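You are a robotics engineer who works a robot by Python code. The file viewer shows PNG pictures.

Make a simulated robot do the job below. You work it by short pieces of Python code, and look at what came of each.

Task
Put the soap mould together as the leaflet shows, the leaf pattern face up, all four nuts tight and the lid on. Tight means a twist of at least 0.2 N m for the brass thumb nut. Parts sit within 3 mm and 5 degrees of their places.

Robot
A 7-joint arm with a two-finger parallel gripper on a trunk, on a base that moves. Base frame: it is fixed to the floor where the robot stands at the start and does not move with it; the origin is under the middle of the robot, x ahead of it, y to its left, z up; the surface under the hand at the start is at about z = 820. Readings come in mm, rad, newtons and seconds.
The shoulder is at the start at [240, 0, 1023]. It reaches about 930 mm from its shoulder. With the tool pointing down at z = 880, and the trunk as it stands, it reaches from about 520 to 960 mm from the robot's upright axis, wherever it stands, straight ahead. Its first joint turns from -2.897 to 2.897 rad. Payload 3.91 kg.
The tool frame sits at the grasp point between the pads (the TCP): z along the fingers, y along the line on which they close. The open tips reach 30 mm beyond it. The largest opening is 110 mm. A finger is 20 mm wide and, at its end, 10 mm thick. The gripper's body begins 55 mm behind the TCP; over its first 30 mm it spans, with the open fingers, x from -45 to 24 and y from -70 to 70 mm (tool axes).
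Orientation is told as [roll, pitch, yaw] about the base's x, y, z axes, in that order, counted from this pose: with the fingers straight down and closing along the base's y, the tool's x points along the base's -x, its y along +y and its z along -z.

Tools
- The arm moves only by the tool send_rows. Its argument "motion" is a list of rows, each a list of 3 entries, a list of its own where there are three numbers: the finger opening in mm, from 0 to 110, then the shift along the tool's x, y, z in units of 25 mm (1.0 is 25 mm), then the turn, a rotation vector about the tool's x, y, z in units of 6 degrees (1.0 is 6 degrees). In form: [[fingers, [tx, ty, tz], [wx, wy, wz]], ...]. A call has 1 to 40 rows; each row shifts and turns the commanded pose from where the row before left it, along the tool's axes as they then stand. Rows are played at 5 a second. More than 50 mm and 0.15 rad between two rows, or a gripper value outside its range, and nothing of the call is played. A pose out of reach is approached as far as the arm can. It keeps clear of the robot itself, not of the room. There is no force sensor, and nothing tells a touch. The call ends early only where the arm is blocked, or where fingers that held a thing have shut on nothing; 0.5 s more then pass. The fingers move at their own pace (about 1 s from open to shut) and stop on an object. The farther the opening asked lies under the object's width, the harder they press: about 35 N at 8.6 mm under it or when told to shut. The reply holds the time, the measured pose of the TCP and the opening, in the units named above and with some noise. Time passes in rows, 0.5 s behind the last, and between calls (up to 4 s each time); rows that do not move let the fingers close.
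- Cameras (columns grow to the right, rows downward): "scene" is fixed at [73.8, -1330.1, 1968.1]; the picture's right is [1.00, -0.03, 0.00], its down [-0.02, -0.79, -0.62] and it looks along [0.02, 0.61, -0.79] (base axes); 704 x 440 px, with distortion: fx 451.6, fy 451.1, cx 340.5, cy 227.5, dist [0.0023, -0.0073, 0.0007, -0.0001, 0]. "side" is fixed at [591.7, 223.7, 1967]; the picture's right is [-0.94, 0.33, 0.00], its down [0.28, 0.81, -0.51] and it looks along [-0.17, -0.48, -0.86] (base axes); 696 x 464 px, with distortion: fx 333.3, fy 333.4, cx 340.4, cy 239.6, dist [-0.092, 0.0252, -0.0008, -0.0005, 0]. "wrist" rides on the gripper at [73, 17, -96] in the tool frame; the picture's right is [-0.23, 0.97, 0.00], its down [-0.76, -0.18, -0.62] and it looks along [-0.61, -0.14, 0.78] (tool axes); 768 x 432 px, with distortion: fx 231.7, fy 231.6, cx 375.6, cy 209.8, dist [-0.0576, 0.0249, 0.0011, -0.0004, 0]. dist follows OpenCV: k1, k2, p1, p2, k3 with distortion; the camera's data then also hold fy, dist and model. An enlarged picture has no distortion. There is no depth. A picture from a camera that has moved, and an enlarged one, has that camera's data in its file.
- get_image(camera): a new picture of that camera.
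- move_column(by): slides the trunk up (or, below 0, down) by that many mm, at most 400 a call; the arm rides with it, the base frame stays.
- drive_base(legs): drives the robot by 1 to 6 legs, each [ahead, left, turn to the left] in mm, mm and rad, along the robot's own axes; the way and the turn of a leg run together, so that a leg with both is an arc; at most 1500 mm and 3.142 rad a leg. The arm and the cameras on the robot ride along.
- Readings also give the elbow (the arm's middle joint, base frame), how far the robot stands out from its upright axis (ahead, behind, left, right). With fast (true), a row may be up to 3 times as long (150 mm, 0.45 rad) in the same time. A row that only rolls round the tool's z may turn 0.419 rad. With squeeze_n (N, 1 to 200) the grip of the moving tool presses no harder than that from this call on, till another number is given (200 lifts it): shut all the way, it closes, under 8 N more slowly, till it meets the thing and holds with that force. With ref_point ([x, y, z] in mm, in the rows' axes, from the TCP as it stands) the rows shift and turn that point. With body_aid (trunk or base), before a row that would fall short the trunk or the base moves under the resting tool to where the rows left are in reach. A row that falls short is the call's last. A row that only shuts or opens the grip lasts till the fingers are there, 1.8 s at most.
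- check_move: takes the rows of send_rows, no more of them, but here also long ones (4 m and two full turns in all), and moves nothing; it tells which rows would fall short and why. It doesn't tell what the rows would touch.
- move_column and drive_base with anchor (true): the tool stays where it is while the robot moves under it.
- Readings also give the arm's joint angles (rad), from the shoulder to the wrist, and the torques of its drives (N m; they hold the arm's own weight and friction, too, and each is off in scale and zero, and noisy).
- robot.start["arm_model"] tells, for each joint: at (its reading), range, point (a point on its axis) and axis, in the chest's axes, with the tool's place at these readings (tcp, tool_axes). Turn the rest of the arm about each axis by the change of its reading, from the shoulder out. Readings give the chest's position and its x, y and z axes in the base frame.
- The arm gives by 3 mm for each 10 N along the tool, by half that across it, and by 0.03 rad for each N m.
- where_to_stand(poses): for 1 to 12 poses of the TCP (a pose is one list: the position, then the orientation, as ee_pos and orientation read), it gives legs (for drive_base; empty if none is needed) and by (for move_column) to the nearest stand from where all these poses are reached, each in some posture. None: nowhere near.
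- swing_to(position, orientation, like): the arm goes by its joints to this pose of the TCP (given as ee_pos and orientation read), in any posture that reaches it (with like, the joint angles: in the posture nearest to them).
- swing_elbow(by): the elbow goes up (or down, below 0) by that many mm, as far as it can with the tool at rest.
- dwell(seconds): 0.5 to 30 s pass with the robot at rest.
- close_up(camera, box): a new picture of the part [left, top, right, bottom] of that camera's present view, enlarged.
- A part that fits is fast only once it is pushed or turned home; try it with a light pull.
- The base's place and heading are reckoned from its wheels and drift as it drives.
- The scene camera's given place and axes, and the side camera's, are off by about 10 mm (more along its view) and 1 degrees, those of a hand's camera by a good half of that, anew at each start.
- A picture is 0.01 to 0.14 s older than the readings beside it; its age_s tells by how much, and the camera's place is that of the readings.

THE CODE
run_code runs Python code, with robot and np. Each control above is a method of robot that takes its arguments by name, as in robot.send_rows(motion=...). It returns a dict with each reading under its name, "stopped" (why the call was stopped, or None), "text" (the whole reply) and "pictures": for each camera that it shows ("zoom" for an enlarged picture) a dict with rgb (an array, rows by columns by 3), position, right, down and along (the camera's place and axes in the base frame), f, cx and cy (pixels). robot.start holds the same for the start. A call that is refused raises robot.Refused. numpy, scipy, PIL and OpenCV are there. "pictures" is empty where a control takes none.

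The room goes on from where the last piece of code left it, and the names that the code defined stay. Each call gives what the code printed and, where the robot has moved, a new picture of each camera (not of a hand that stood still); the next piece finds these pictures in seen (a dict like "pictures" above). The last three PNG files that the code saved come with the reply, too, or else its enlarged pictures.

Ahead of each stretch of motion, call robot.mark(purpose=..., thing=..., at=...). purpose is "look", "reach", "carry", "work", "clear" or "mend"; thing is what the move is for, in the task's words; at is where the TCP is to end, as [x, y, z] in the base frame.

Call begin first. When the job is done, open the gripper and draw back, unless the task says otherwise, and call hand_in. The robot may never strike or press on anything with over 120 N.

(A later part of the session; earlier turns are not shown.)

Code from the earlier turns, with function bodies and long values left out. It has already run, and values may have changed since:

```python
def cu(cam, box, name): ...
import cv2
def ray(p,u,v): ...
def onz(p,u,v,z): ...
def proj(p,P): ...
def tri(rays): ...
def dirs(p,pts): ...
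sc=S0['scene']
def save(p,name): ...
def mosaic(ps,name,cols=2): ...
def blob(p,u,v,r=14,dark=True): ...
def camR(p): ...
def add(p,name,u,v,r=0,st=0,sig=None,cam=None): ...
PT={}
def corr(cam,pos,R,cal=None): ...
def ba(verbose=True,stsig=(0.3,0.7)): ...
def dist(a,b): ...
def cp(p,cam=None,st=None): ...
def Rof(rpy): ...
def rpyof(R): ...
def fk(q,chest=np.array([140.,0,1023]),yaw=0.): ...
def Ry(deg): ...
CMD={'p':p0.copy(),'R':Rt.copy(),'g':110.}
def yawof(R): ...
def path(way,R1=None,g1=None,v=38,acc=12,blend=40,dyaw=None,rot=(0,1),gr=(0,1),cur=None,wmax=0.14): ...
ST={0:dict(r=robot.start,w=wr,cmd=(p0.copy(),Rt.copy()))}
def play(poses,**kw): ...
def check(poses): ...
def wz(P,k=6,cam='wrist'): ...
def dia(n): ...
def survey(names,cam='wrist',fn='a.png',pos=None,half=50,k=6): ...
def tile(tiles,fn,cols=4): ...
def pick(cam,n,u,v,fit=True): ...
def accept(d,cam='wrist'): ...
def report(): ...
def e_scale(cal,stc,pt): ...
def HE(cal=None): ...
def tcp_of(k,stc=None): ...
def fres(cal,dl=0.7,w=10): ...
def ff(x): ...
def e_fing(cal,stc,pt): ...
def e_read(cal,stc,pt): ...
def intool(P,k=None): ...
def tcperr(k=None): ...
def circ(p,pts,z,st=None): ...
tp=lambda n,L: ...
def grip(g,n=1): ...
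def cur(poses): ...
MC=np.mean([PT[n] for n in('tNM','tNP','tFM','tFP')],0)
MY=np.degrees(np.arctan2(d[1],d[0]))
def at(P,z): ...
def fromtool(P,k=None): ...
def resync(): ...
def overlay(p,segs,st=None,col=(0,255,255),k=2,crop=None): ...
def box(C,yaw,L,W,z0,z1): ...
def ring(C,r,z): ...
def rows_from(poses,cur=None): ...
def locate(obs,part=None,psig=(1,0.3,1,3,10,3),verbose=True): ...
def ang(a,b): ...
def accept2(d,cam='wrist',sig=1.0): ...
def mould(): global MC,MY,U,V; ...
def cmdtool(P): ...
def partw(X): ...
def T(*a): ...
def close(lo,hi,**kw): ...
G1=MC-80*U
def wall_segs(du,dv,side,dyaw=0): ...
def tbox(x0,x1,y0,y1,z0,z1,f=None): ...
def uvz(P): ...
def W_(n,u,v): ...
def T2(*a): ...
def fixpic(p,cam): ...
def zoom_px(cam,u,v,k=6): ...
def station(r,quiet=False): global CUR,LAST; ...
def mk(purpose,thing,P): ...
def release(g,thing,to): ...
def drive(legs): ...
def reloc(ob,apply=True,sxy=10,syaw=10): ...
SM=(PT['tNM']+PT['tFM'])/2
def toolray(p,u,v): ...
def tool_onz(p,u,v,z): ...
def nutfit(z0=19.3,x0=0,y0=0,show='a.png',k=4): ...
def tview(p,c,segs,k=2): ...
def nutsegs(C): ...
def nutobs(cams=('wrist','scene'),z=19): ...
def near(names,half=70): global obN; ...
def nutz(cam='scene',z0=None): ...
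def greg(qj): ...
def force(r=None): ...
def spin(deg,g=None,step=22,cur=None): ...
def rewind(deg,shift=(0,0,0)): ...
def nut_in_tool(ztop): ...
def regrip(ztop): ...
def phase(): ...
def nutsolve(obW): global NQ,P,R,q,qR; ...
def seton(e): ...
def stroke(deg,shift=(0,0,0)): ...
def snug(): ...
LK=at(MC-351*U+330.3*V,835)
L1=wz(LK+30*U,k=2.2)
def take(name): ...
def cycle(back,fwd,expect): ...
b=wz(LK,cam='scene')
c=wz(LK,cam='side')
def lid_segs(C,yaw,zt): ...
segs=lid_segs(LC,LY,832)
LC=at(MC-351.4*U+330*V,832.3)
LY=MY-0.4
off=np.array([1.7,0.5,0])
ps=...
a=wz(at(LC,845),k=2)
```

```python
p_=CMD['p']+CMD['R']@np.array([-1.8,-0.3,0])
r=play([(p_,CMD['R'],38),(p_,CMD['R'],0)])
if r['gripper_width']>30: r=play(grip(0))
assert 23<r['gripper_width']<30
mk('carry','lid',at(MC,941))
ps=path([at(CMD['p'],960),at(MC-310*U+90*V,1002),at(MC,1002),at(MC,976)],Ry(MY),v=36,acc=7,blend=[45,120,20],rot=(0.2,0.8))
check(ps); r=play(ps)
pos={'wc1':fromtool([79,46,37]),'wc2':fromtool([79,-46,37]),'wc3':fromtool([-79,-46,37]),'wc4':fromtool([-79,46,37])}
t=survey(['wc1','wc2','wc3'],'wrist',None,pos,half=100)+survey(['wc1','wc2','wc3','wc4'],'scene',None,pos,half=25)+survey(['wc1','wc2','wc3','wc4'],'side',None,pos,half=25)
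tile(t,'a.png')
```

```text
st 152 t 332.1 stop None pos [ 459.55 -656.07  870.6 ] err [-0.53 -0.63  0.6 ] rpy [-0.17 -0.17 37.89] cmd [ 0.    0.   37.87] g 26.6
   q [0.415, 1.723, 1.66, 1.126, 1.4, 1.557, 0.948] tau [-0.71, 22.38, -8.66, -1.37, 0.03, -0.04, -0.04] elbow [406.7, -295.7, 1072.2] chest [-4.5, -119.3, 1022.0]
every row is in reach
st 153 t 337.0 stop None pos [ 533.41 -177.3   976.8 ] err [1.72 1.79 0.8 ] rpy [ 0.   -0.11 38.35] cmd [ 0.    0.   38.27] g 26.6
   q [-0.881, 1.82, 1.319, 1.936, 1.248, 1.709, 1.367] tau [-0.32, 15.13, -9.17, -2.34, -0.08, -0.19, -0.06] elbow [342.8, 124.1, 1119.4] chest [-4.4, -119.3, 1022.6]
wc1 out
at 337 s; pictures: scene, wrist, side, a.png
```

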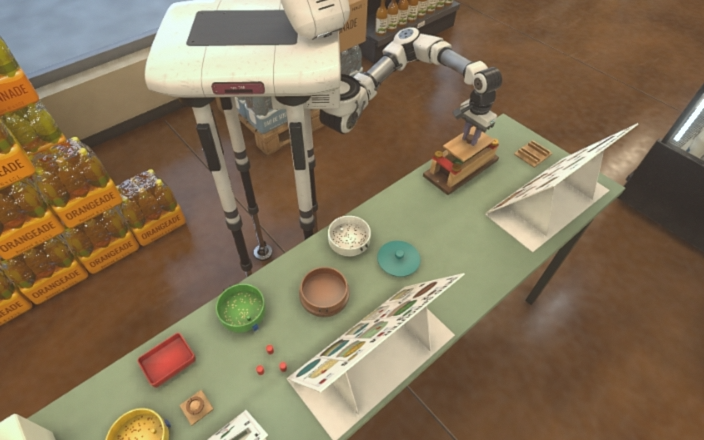

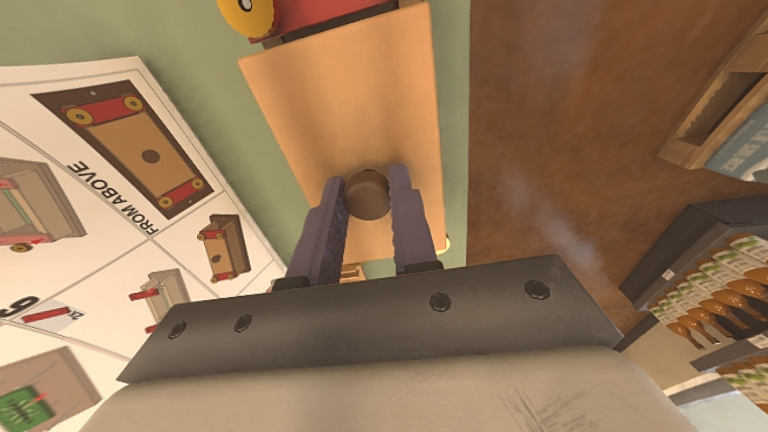

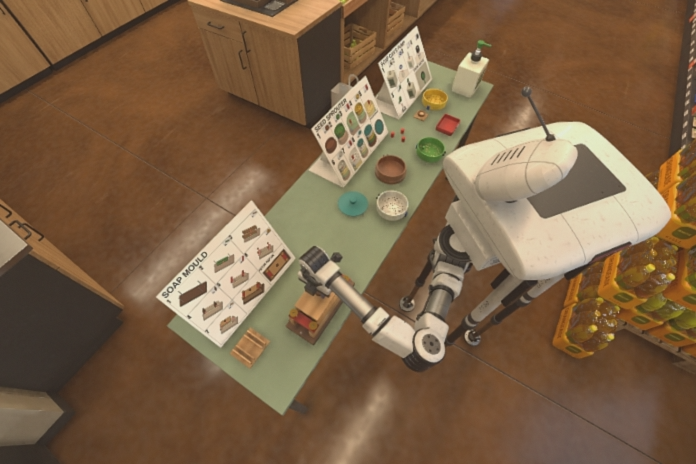

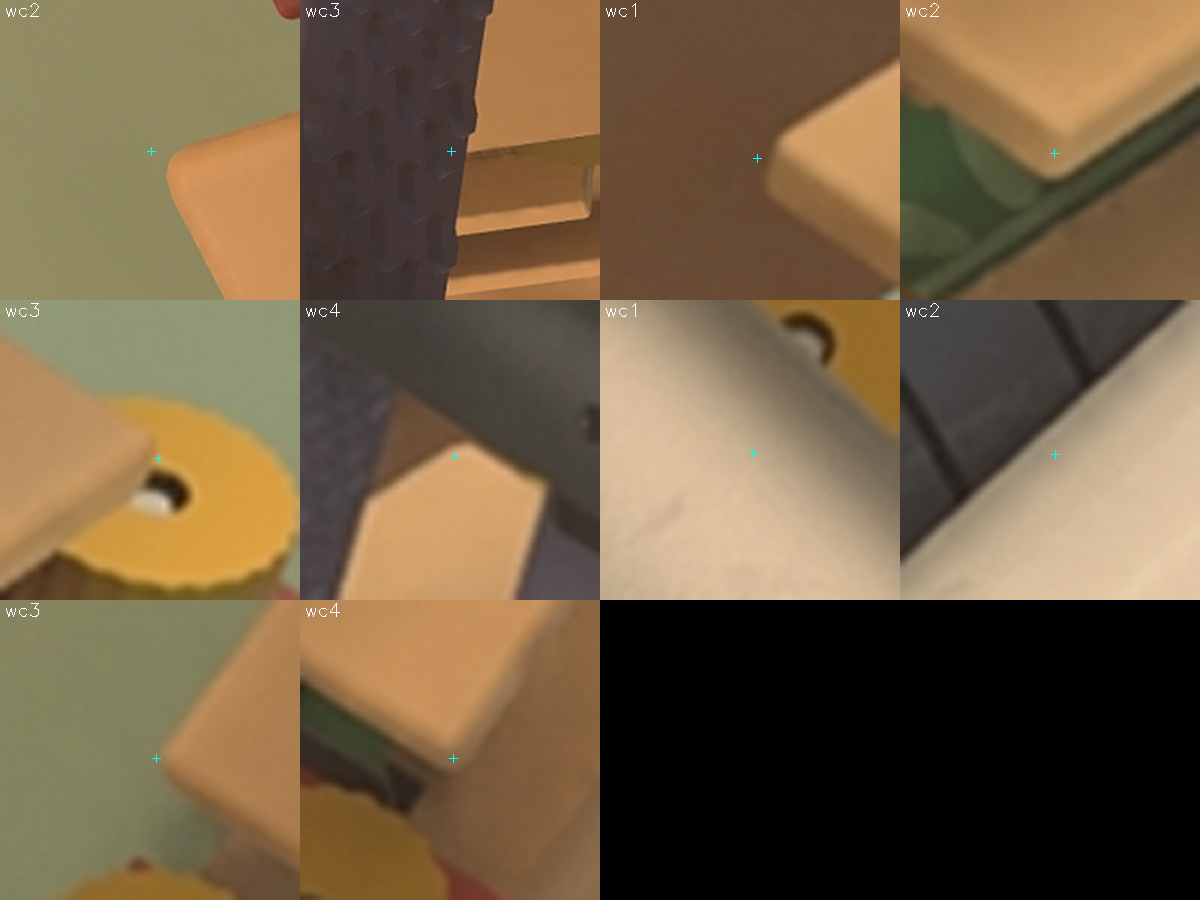

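```python
C4={'wc1':[78.4,45.4,.4],'wc2':[78.4,-45.4,.4],'wc3':[-78.4,-45.4,.4],'wc4':[-78.4,45.4,.4]}
wf=ST[CUR]['w']
ob=[('P',C4[n],pick(cam,n,u,v,False),sg) for cam,n,u,v,sg in[('wrist','wc2',170,158,4),('scene','wc1',774,143,.7),('scene','wc2',1060,141,.7),('scene','wc3',155,440,.7),('scene','wc4',466,441,.7),('side','wc3',162,754,.7),('side','wc4',452,751,.7)]]
ob+=[('P',C4['wc1'],(wf,428.5,2.5),1),('P',C4['wc4'],(wf,445,250.5),1),('W',PT['tFM'],(wf,247,3),1.5)]
P,R,q,qR=locate(ob,(np.array([0,0,37.3]),np.eye(3)),(1.5,0.3,1,4,15,20))
print(uvz(partw([0,0,0])),uvz(partw(list(C4.values()))))
b=wz(at(MC,920),cam='scene'); a=zoom_px('wrist',335,50,3)
segs=tbox(-79,79,-46,46,0,7,partw)
save(overlay(b,segs),'a.png'); save(overlay(a,segs+wall_segs(0,0.4,1)+wall_segs(-0.5,-0.5,-1)+box(G1,MY,9,67,896,896)+box(SM,MY,29,106,897,905)),'b.png')
```

```text
res [0.1, 0.3, -0.6, 0.7, -0.7, -0.9, 0.5, -0.1, -0.4, -0.1, -0.5, 0.6, -1.1, -0.4, -0.1, -0.4, 1.0, -1.7, -0.3, 0.6]
tcp [ 533.3  -178.12  976.42] -cmd [1.61 0.96 0.42] rpy [ 0.02 -0.1  38.43] +- [0.26 0.3  0.54 1.91 1.95 1.84]
part in tool [-0.03 -0.12 36.62] [-0.15 -0.2   0.08] | world [ 533.45 -178.15  939.8 ] [ 0.17 -0.3  38.35]
[  1.96   0.35 939.8 ] [[-76.51 -44.94 939.13]
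 [-76.37  45.86 938.86]
 [ 80.42  45.63 939.68]
 [ 80.29 -45.17 939.95]]
at 337 s; pictures: a.png, b.png
```

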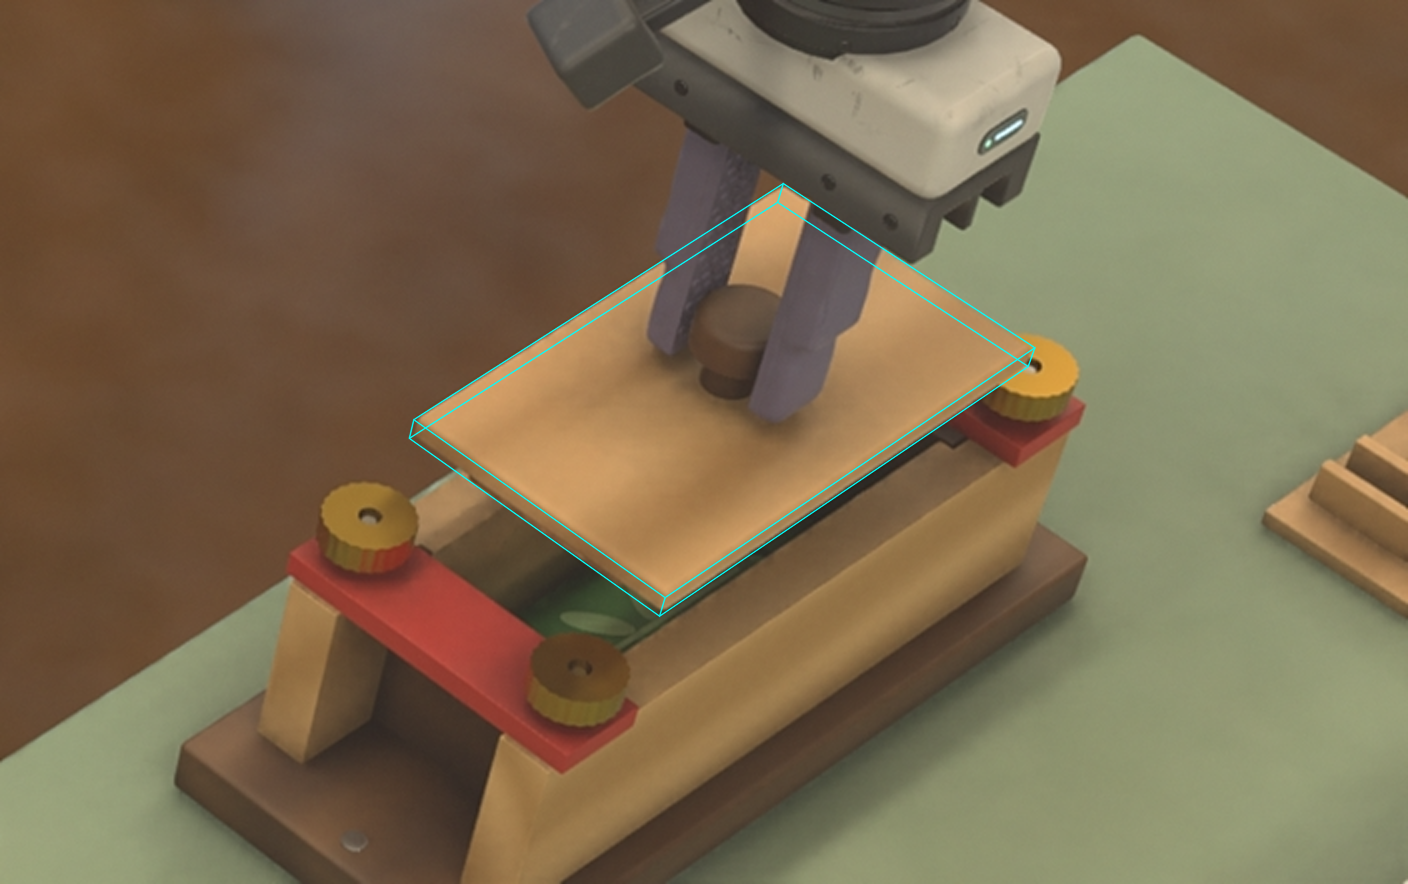

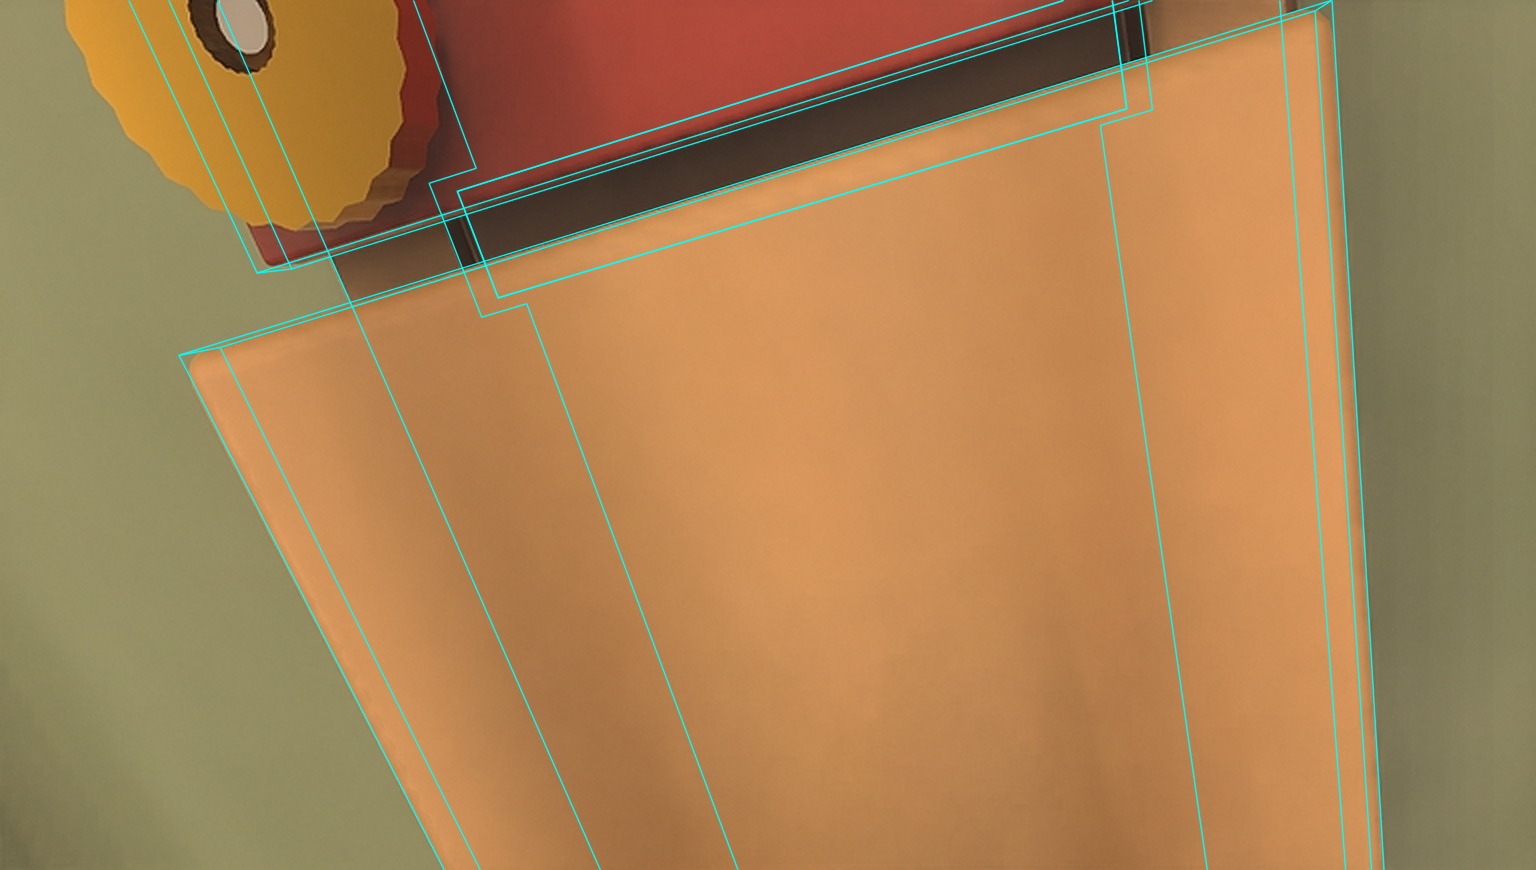

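```python
c0=CMD['p']-1.95*U-0.35*V
r=play(path([c0-[0,0,8],c0-[0,0,38.5]],Ry(MY-0.08),v=7,acc=2.5,blend=3)); print(force())
b=wz(at(MC,900),cam='scene'); c=wz(at(MC,900),cam='side')
segs=box(MC,MY,158,92,897.3,903.3)
save(overlay(b,segs),'a.png'); save(overlay(c,segs,k=3,crop=(at(MC,900),500)),'b.png')
```

```text
st 154 t 339.0 stop None pos [ 531.32 -179.8   940.9 ] err [1.37 0.22 3.4 ] rpy [-0.23 -0.17 38.3 ] cmd [ 0.    0.   38.19] g 26.6
   q [-0.887, 1.777, 1.377, 1.983, 1.306, 1.66, 1.346] tau [0.01, 12.11, -5.75, -0.3, -0.49, -0.04, -0.11] elbow [345.5, 132.5, 1103.4] chest [-5.1, -117.0, 1022.9]
(array([-1.9, -0.6, -9.6]), np.float64(-0.1))
at 339 s; pictures: scene, wrist, side, a.png, b.png
```

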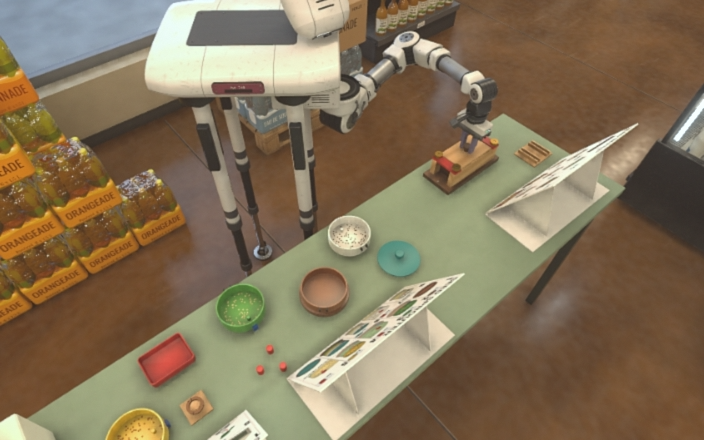

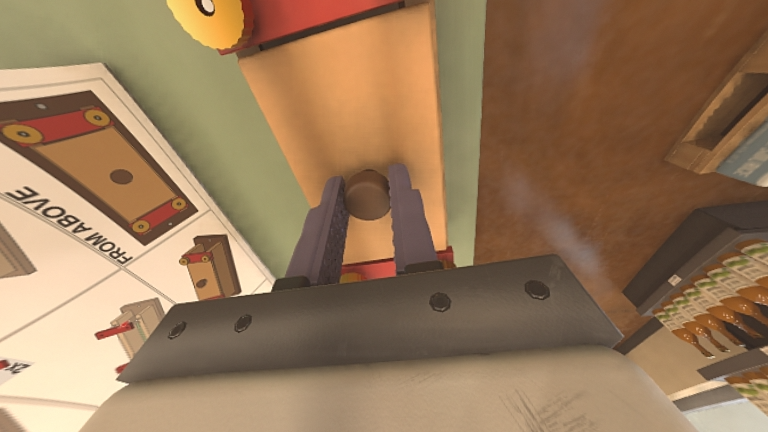

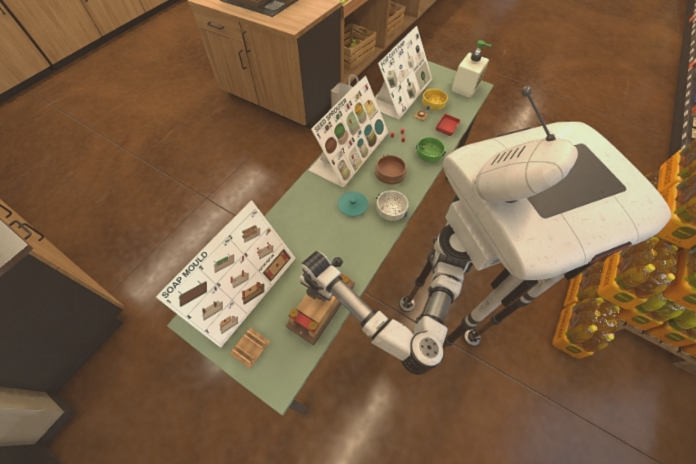

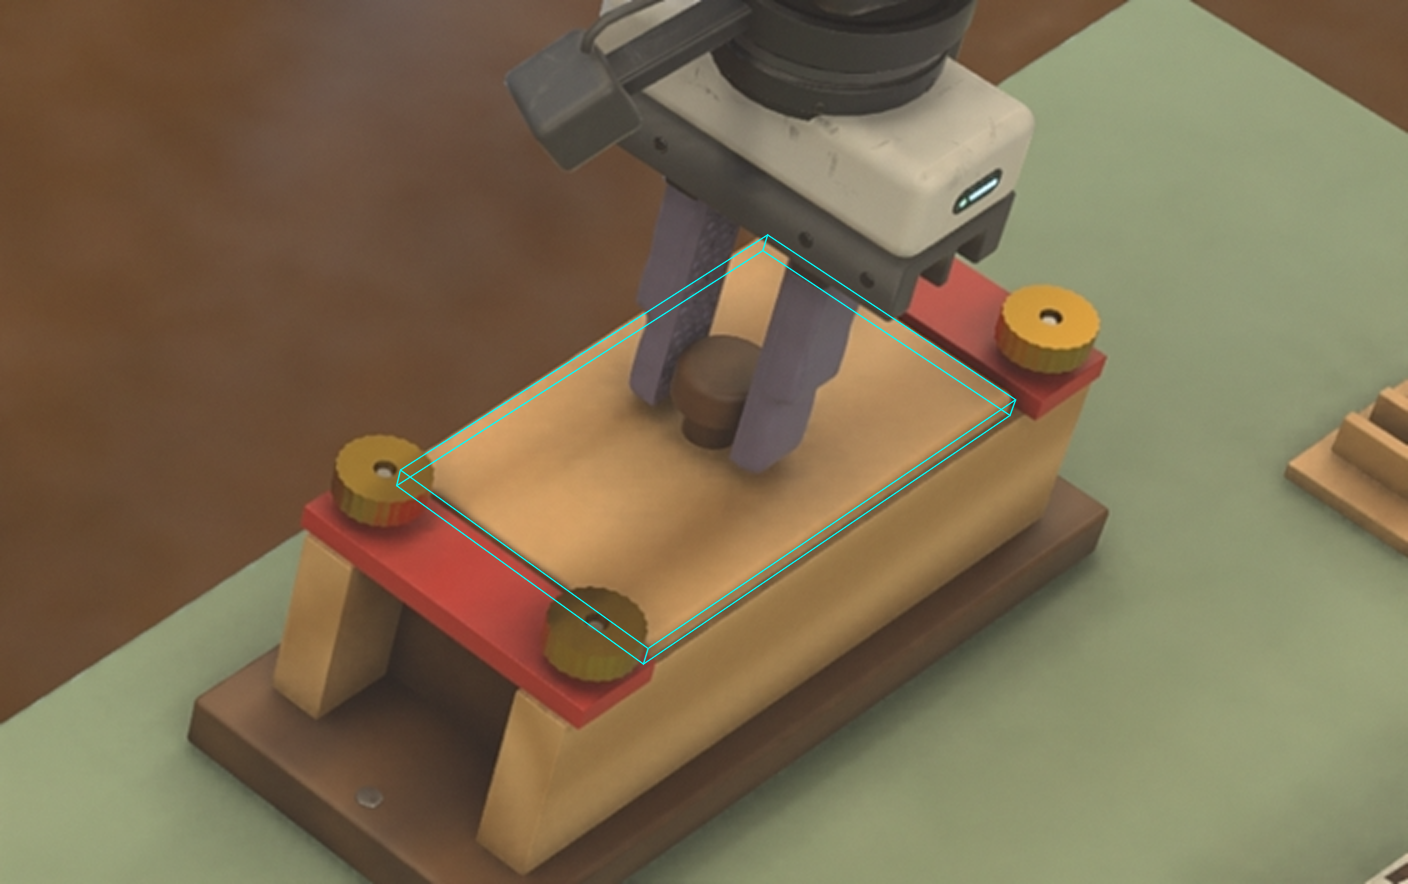

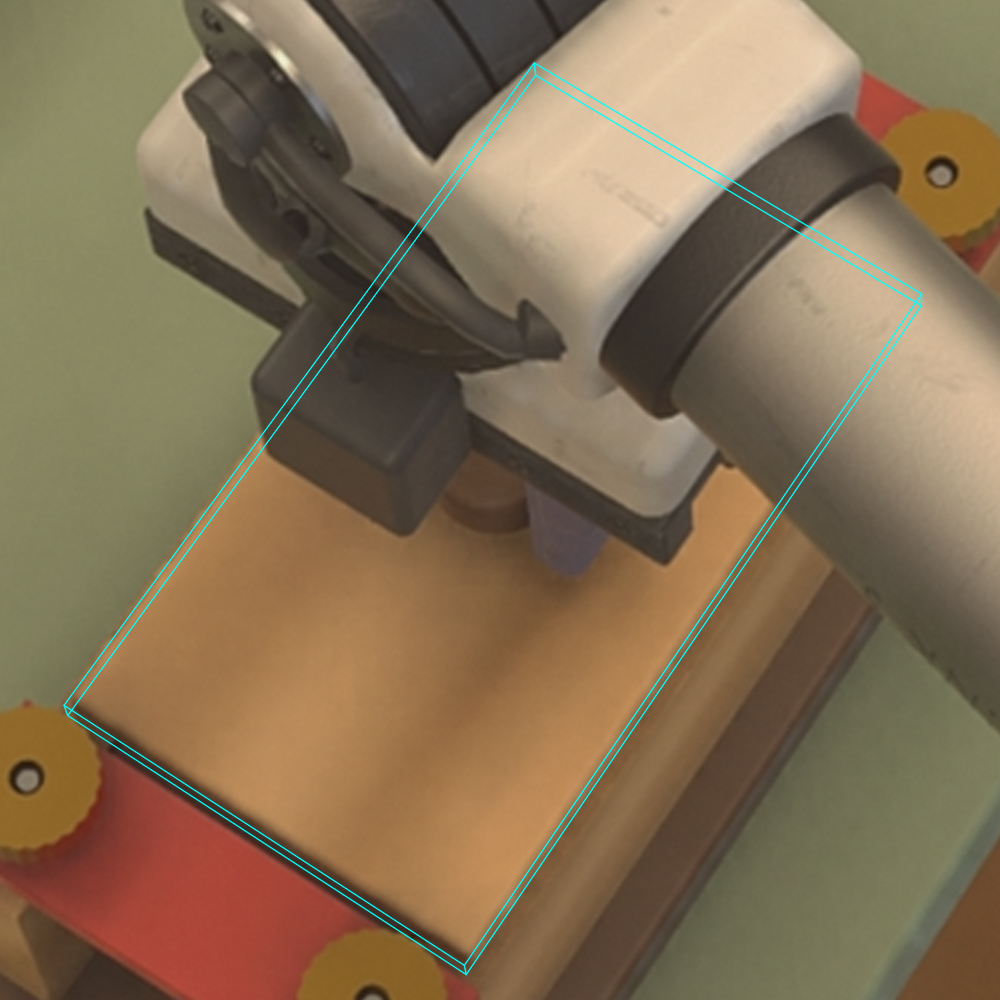

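```python
end=at(MC-170*U+30*V,1090)
release(60,'lid',end)
r=play(path([at(CMD['p'],1040),end],g1=90,v=35,acc=9,blend=50,gr=(0.2,0.5)))
b=wz(at(MC,885),cam='scene'); c=wz(at(MC,885),cam='side'); mosaic([b,c],'a.png')
tile([overlay(b,segs,k=2,crop=(at(MC,900),380)),overlay(c,segs,k=2,crop=(at(MC,900),380))],'b.png')
now=robot.get_image(camera='scene')['pictures']['scene']['rgb']
d=np.clip(np.abs(now.astype(int)-sc['rgb'].astype(int))*3,0,255).astype(np.uint8); save(cv2.resize(d,None,fx=2,fy=2),'c.png')
```

```text
st 155 t 340.0 stop None pos [ 529.42 -179.41  936.3 ] err [-0.53  0.61 -1.2 ] rpy [-0.23 -0.17 38.3 ] cmd [ 0.    0.   38.19] g 59.5
   q [-0.888, 1.773, 1.382, 1.99, 1.311, 1.655, 1.342] tau [-0.03, 14.9, -9.09, -2.09, -0.02, -0.16, 0.07] elbow [343.0, 133.0, 1100.7] chest [-4.9, -117.1, 1022.7]
st 156 t 342.8 stop None pos [ 416.23 -308.58 1089.8 ] err [-0.58 -0.65 -0.2 ] rpy [-0.23 -0.23 38.3 ] cmd [ 0.    0.   38.19] g 89.7
   q [-0.623, 2.028, 1.086, 1.969, 0.955, 1.787, 0.944] tau [-0.31, 12.09, -8.34, -3.21, -0.16, -0.08, 0.0] elbow [369.6, 39.0, 1195.5] chest [-4.1, -119.2, 1024.3]
at 343 s; pictures: scene, wrist, side, a.png, b.png, c.png
```

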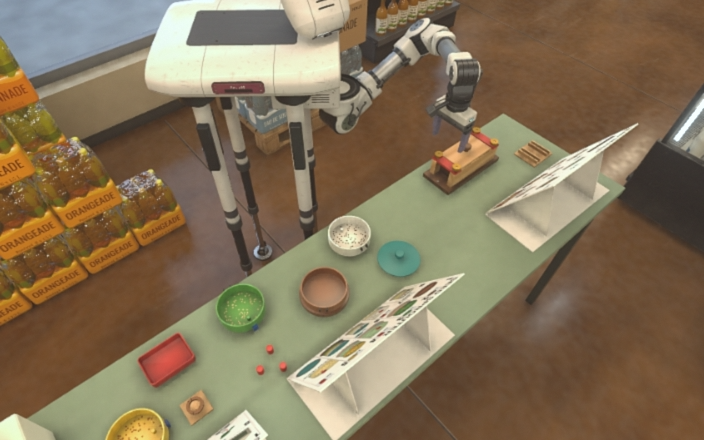

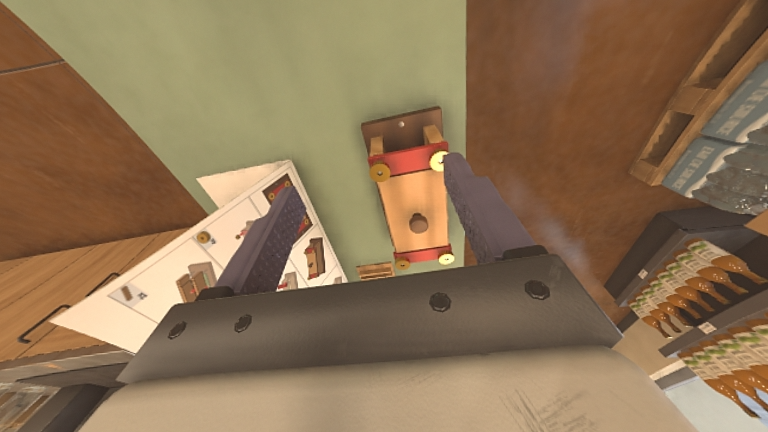

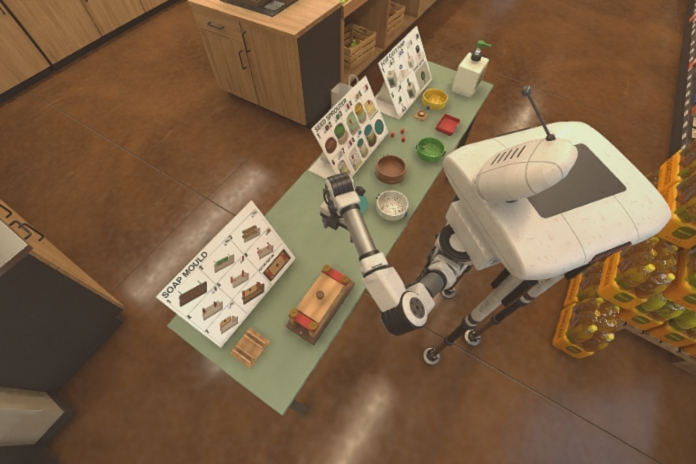

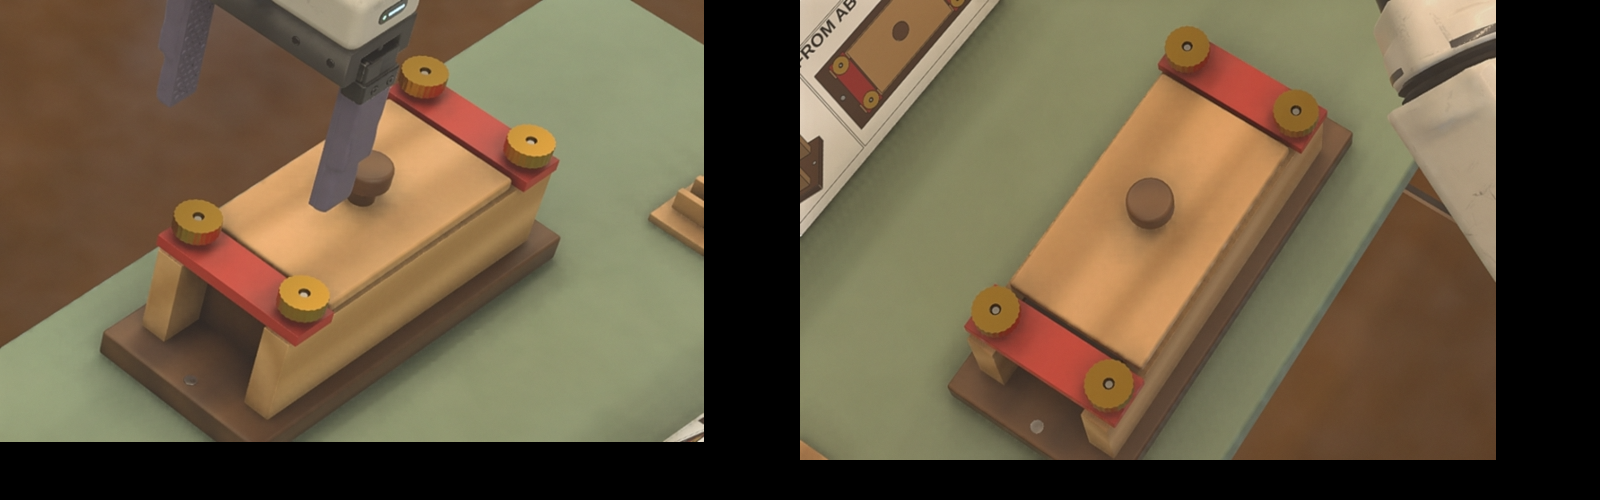

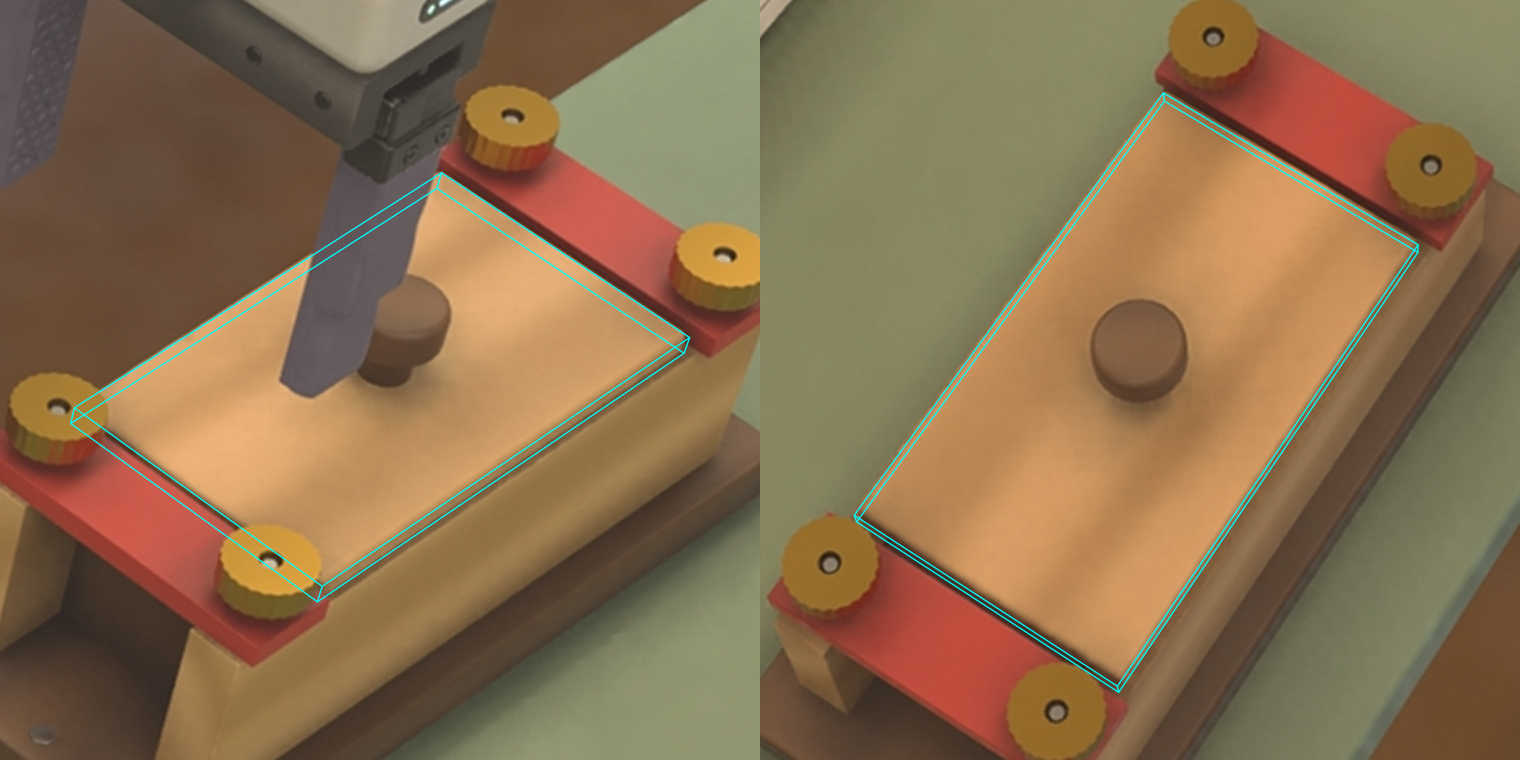

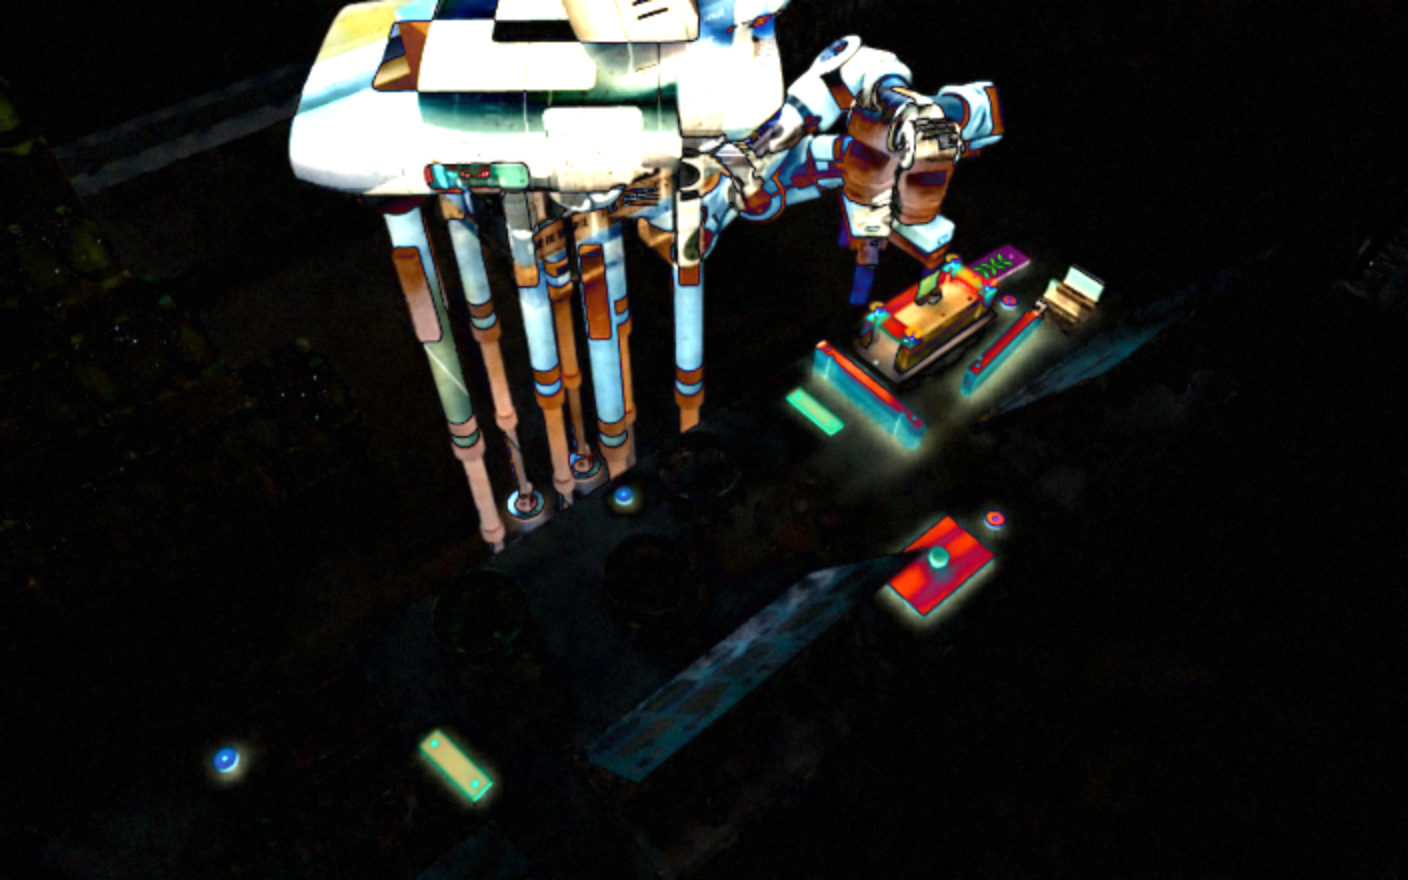

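Request:
hand_in()

```text
Handed in.
```

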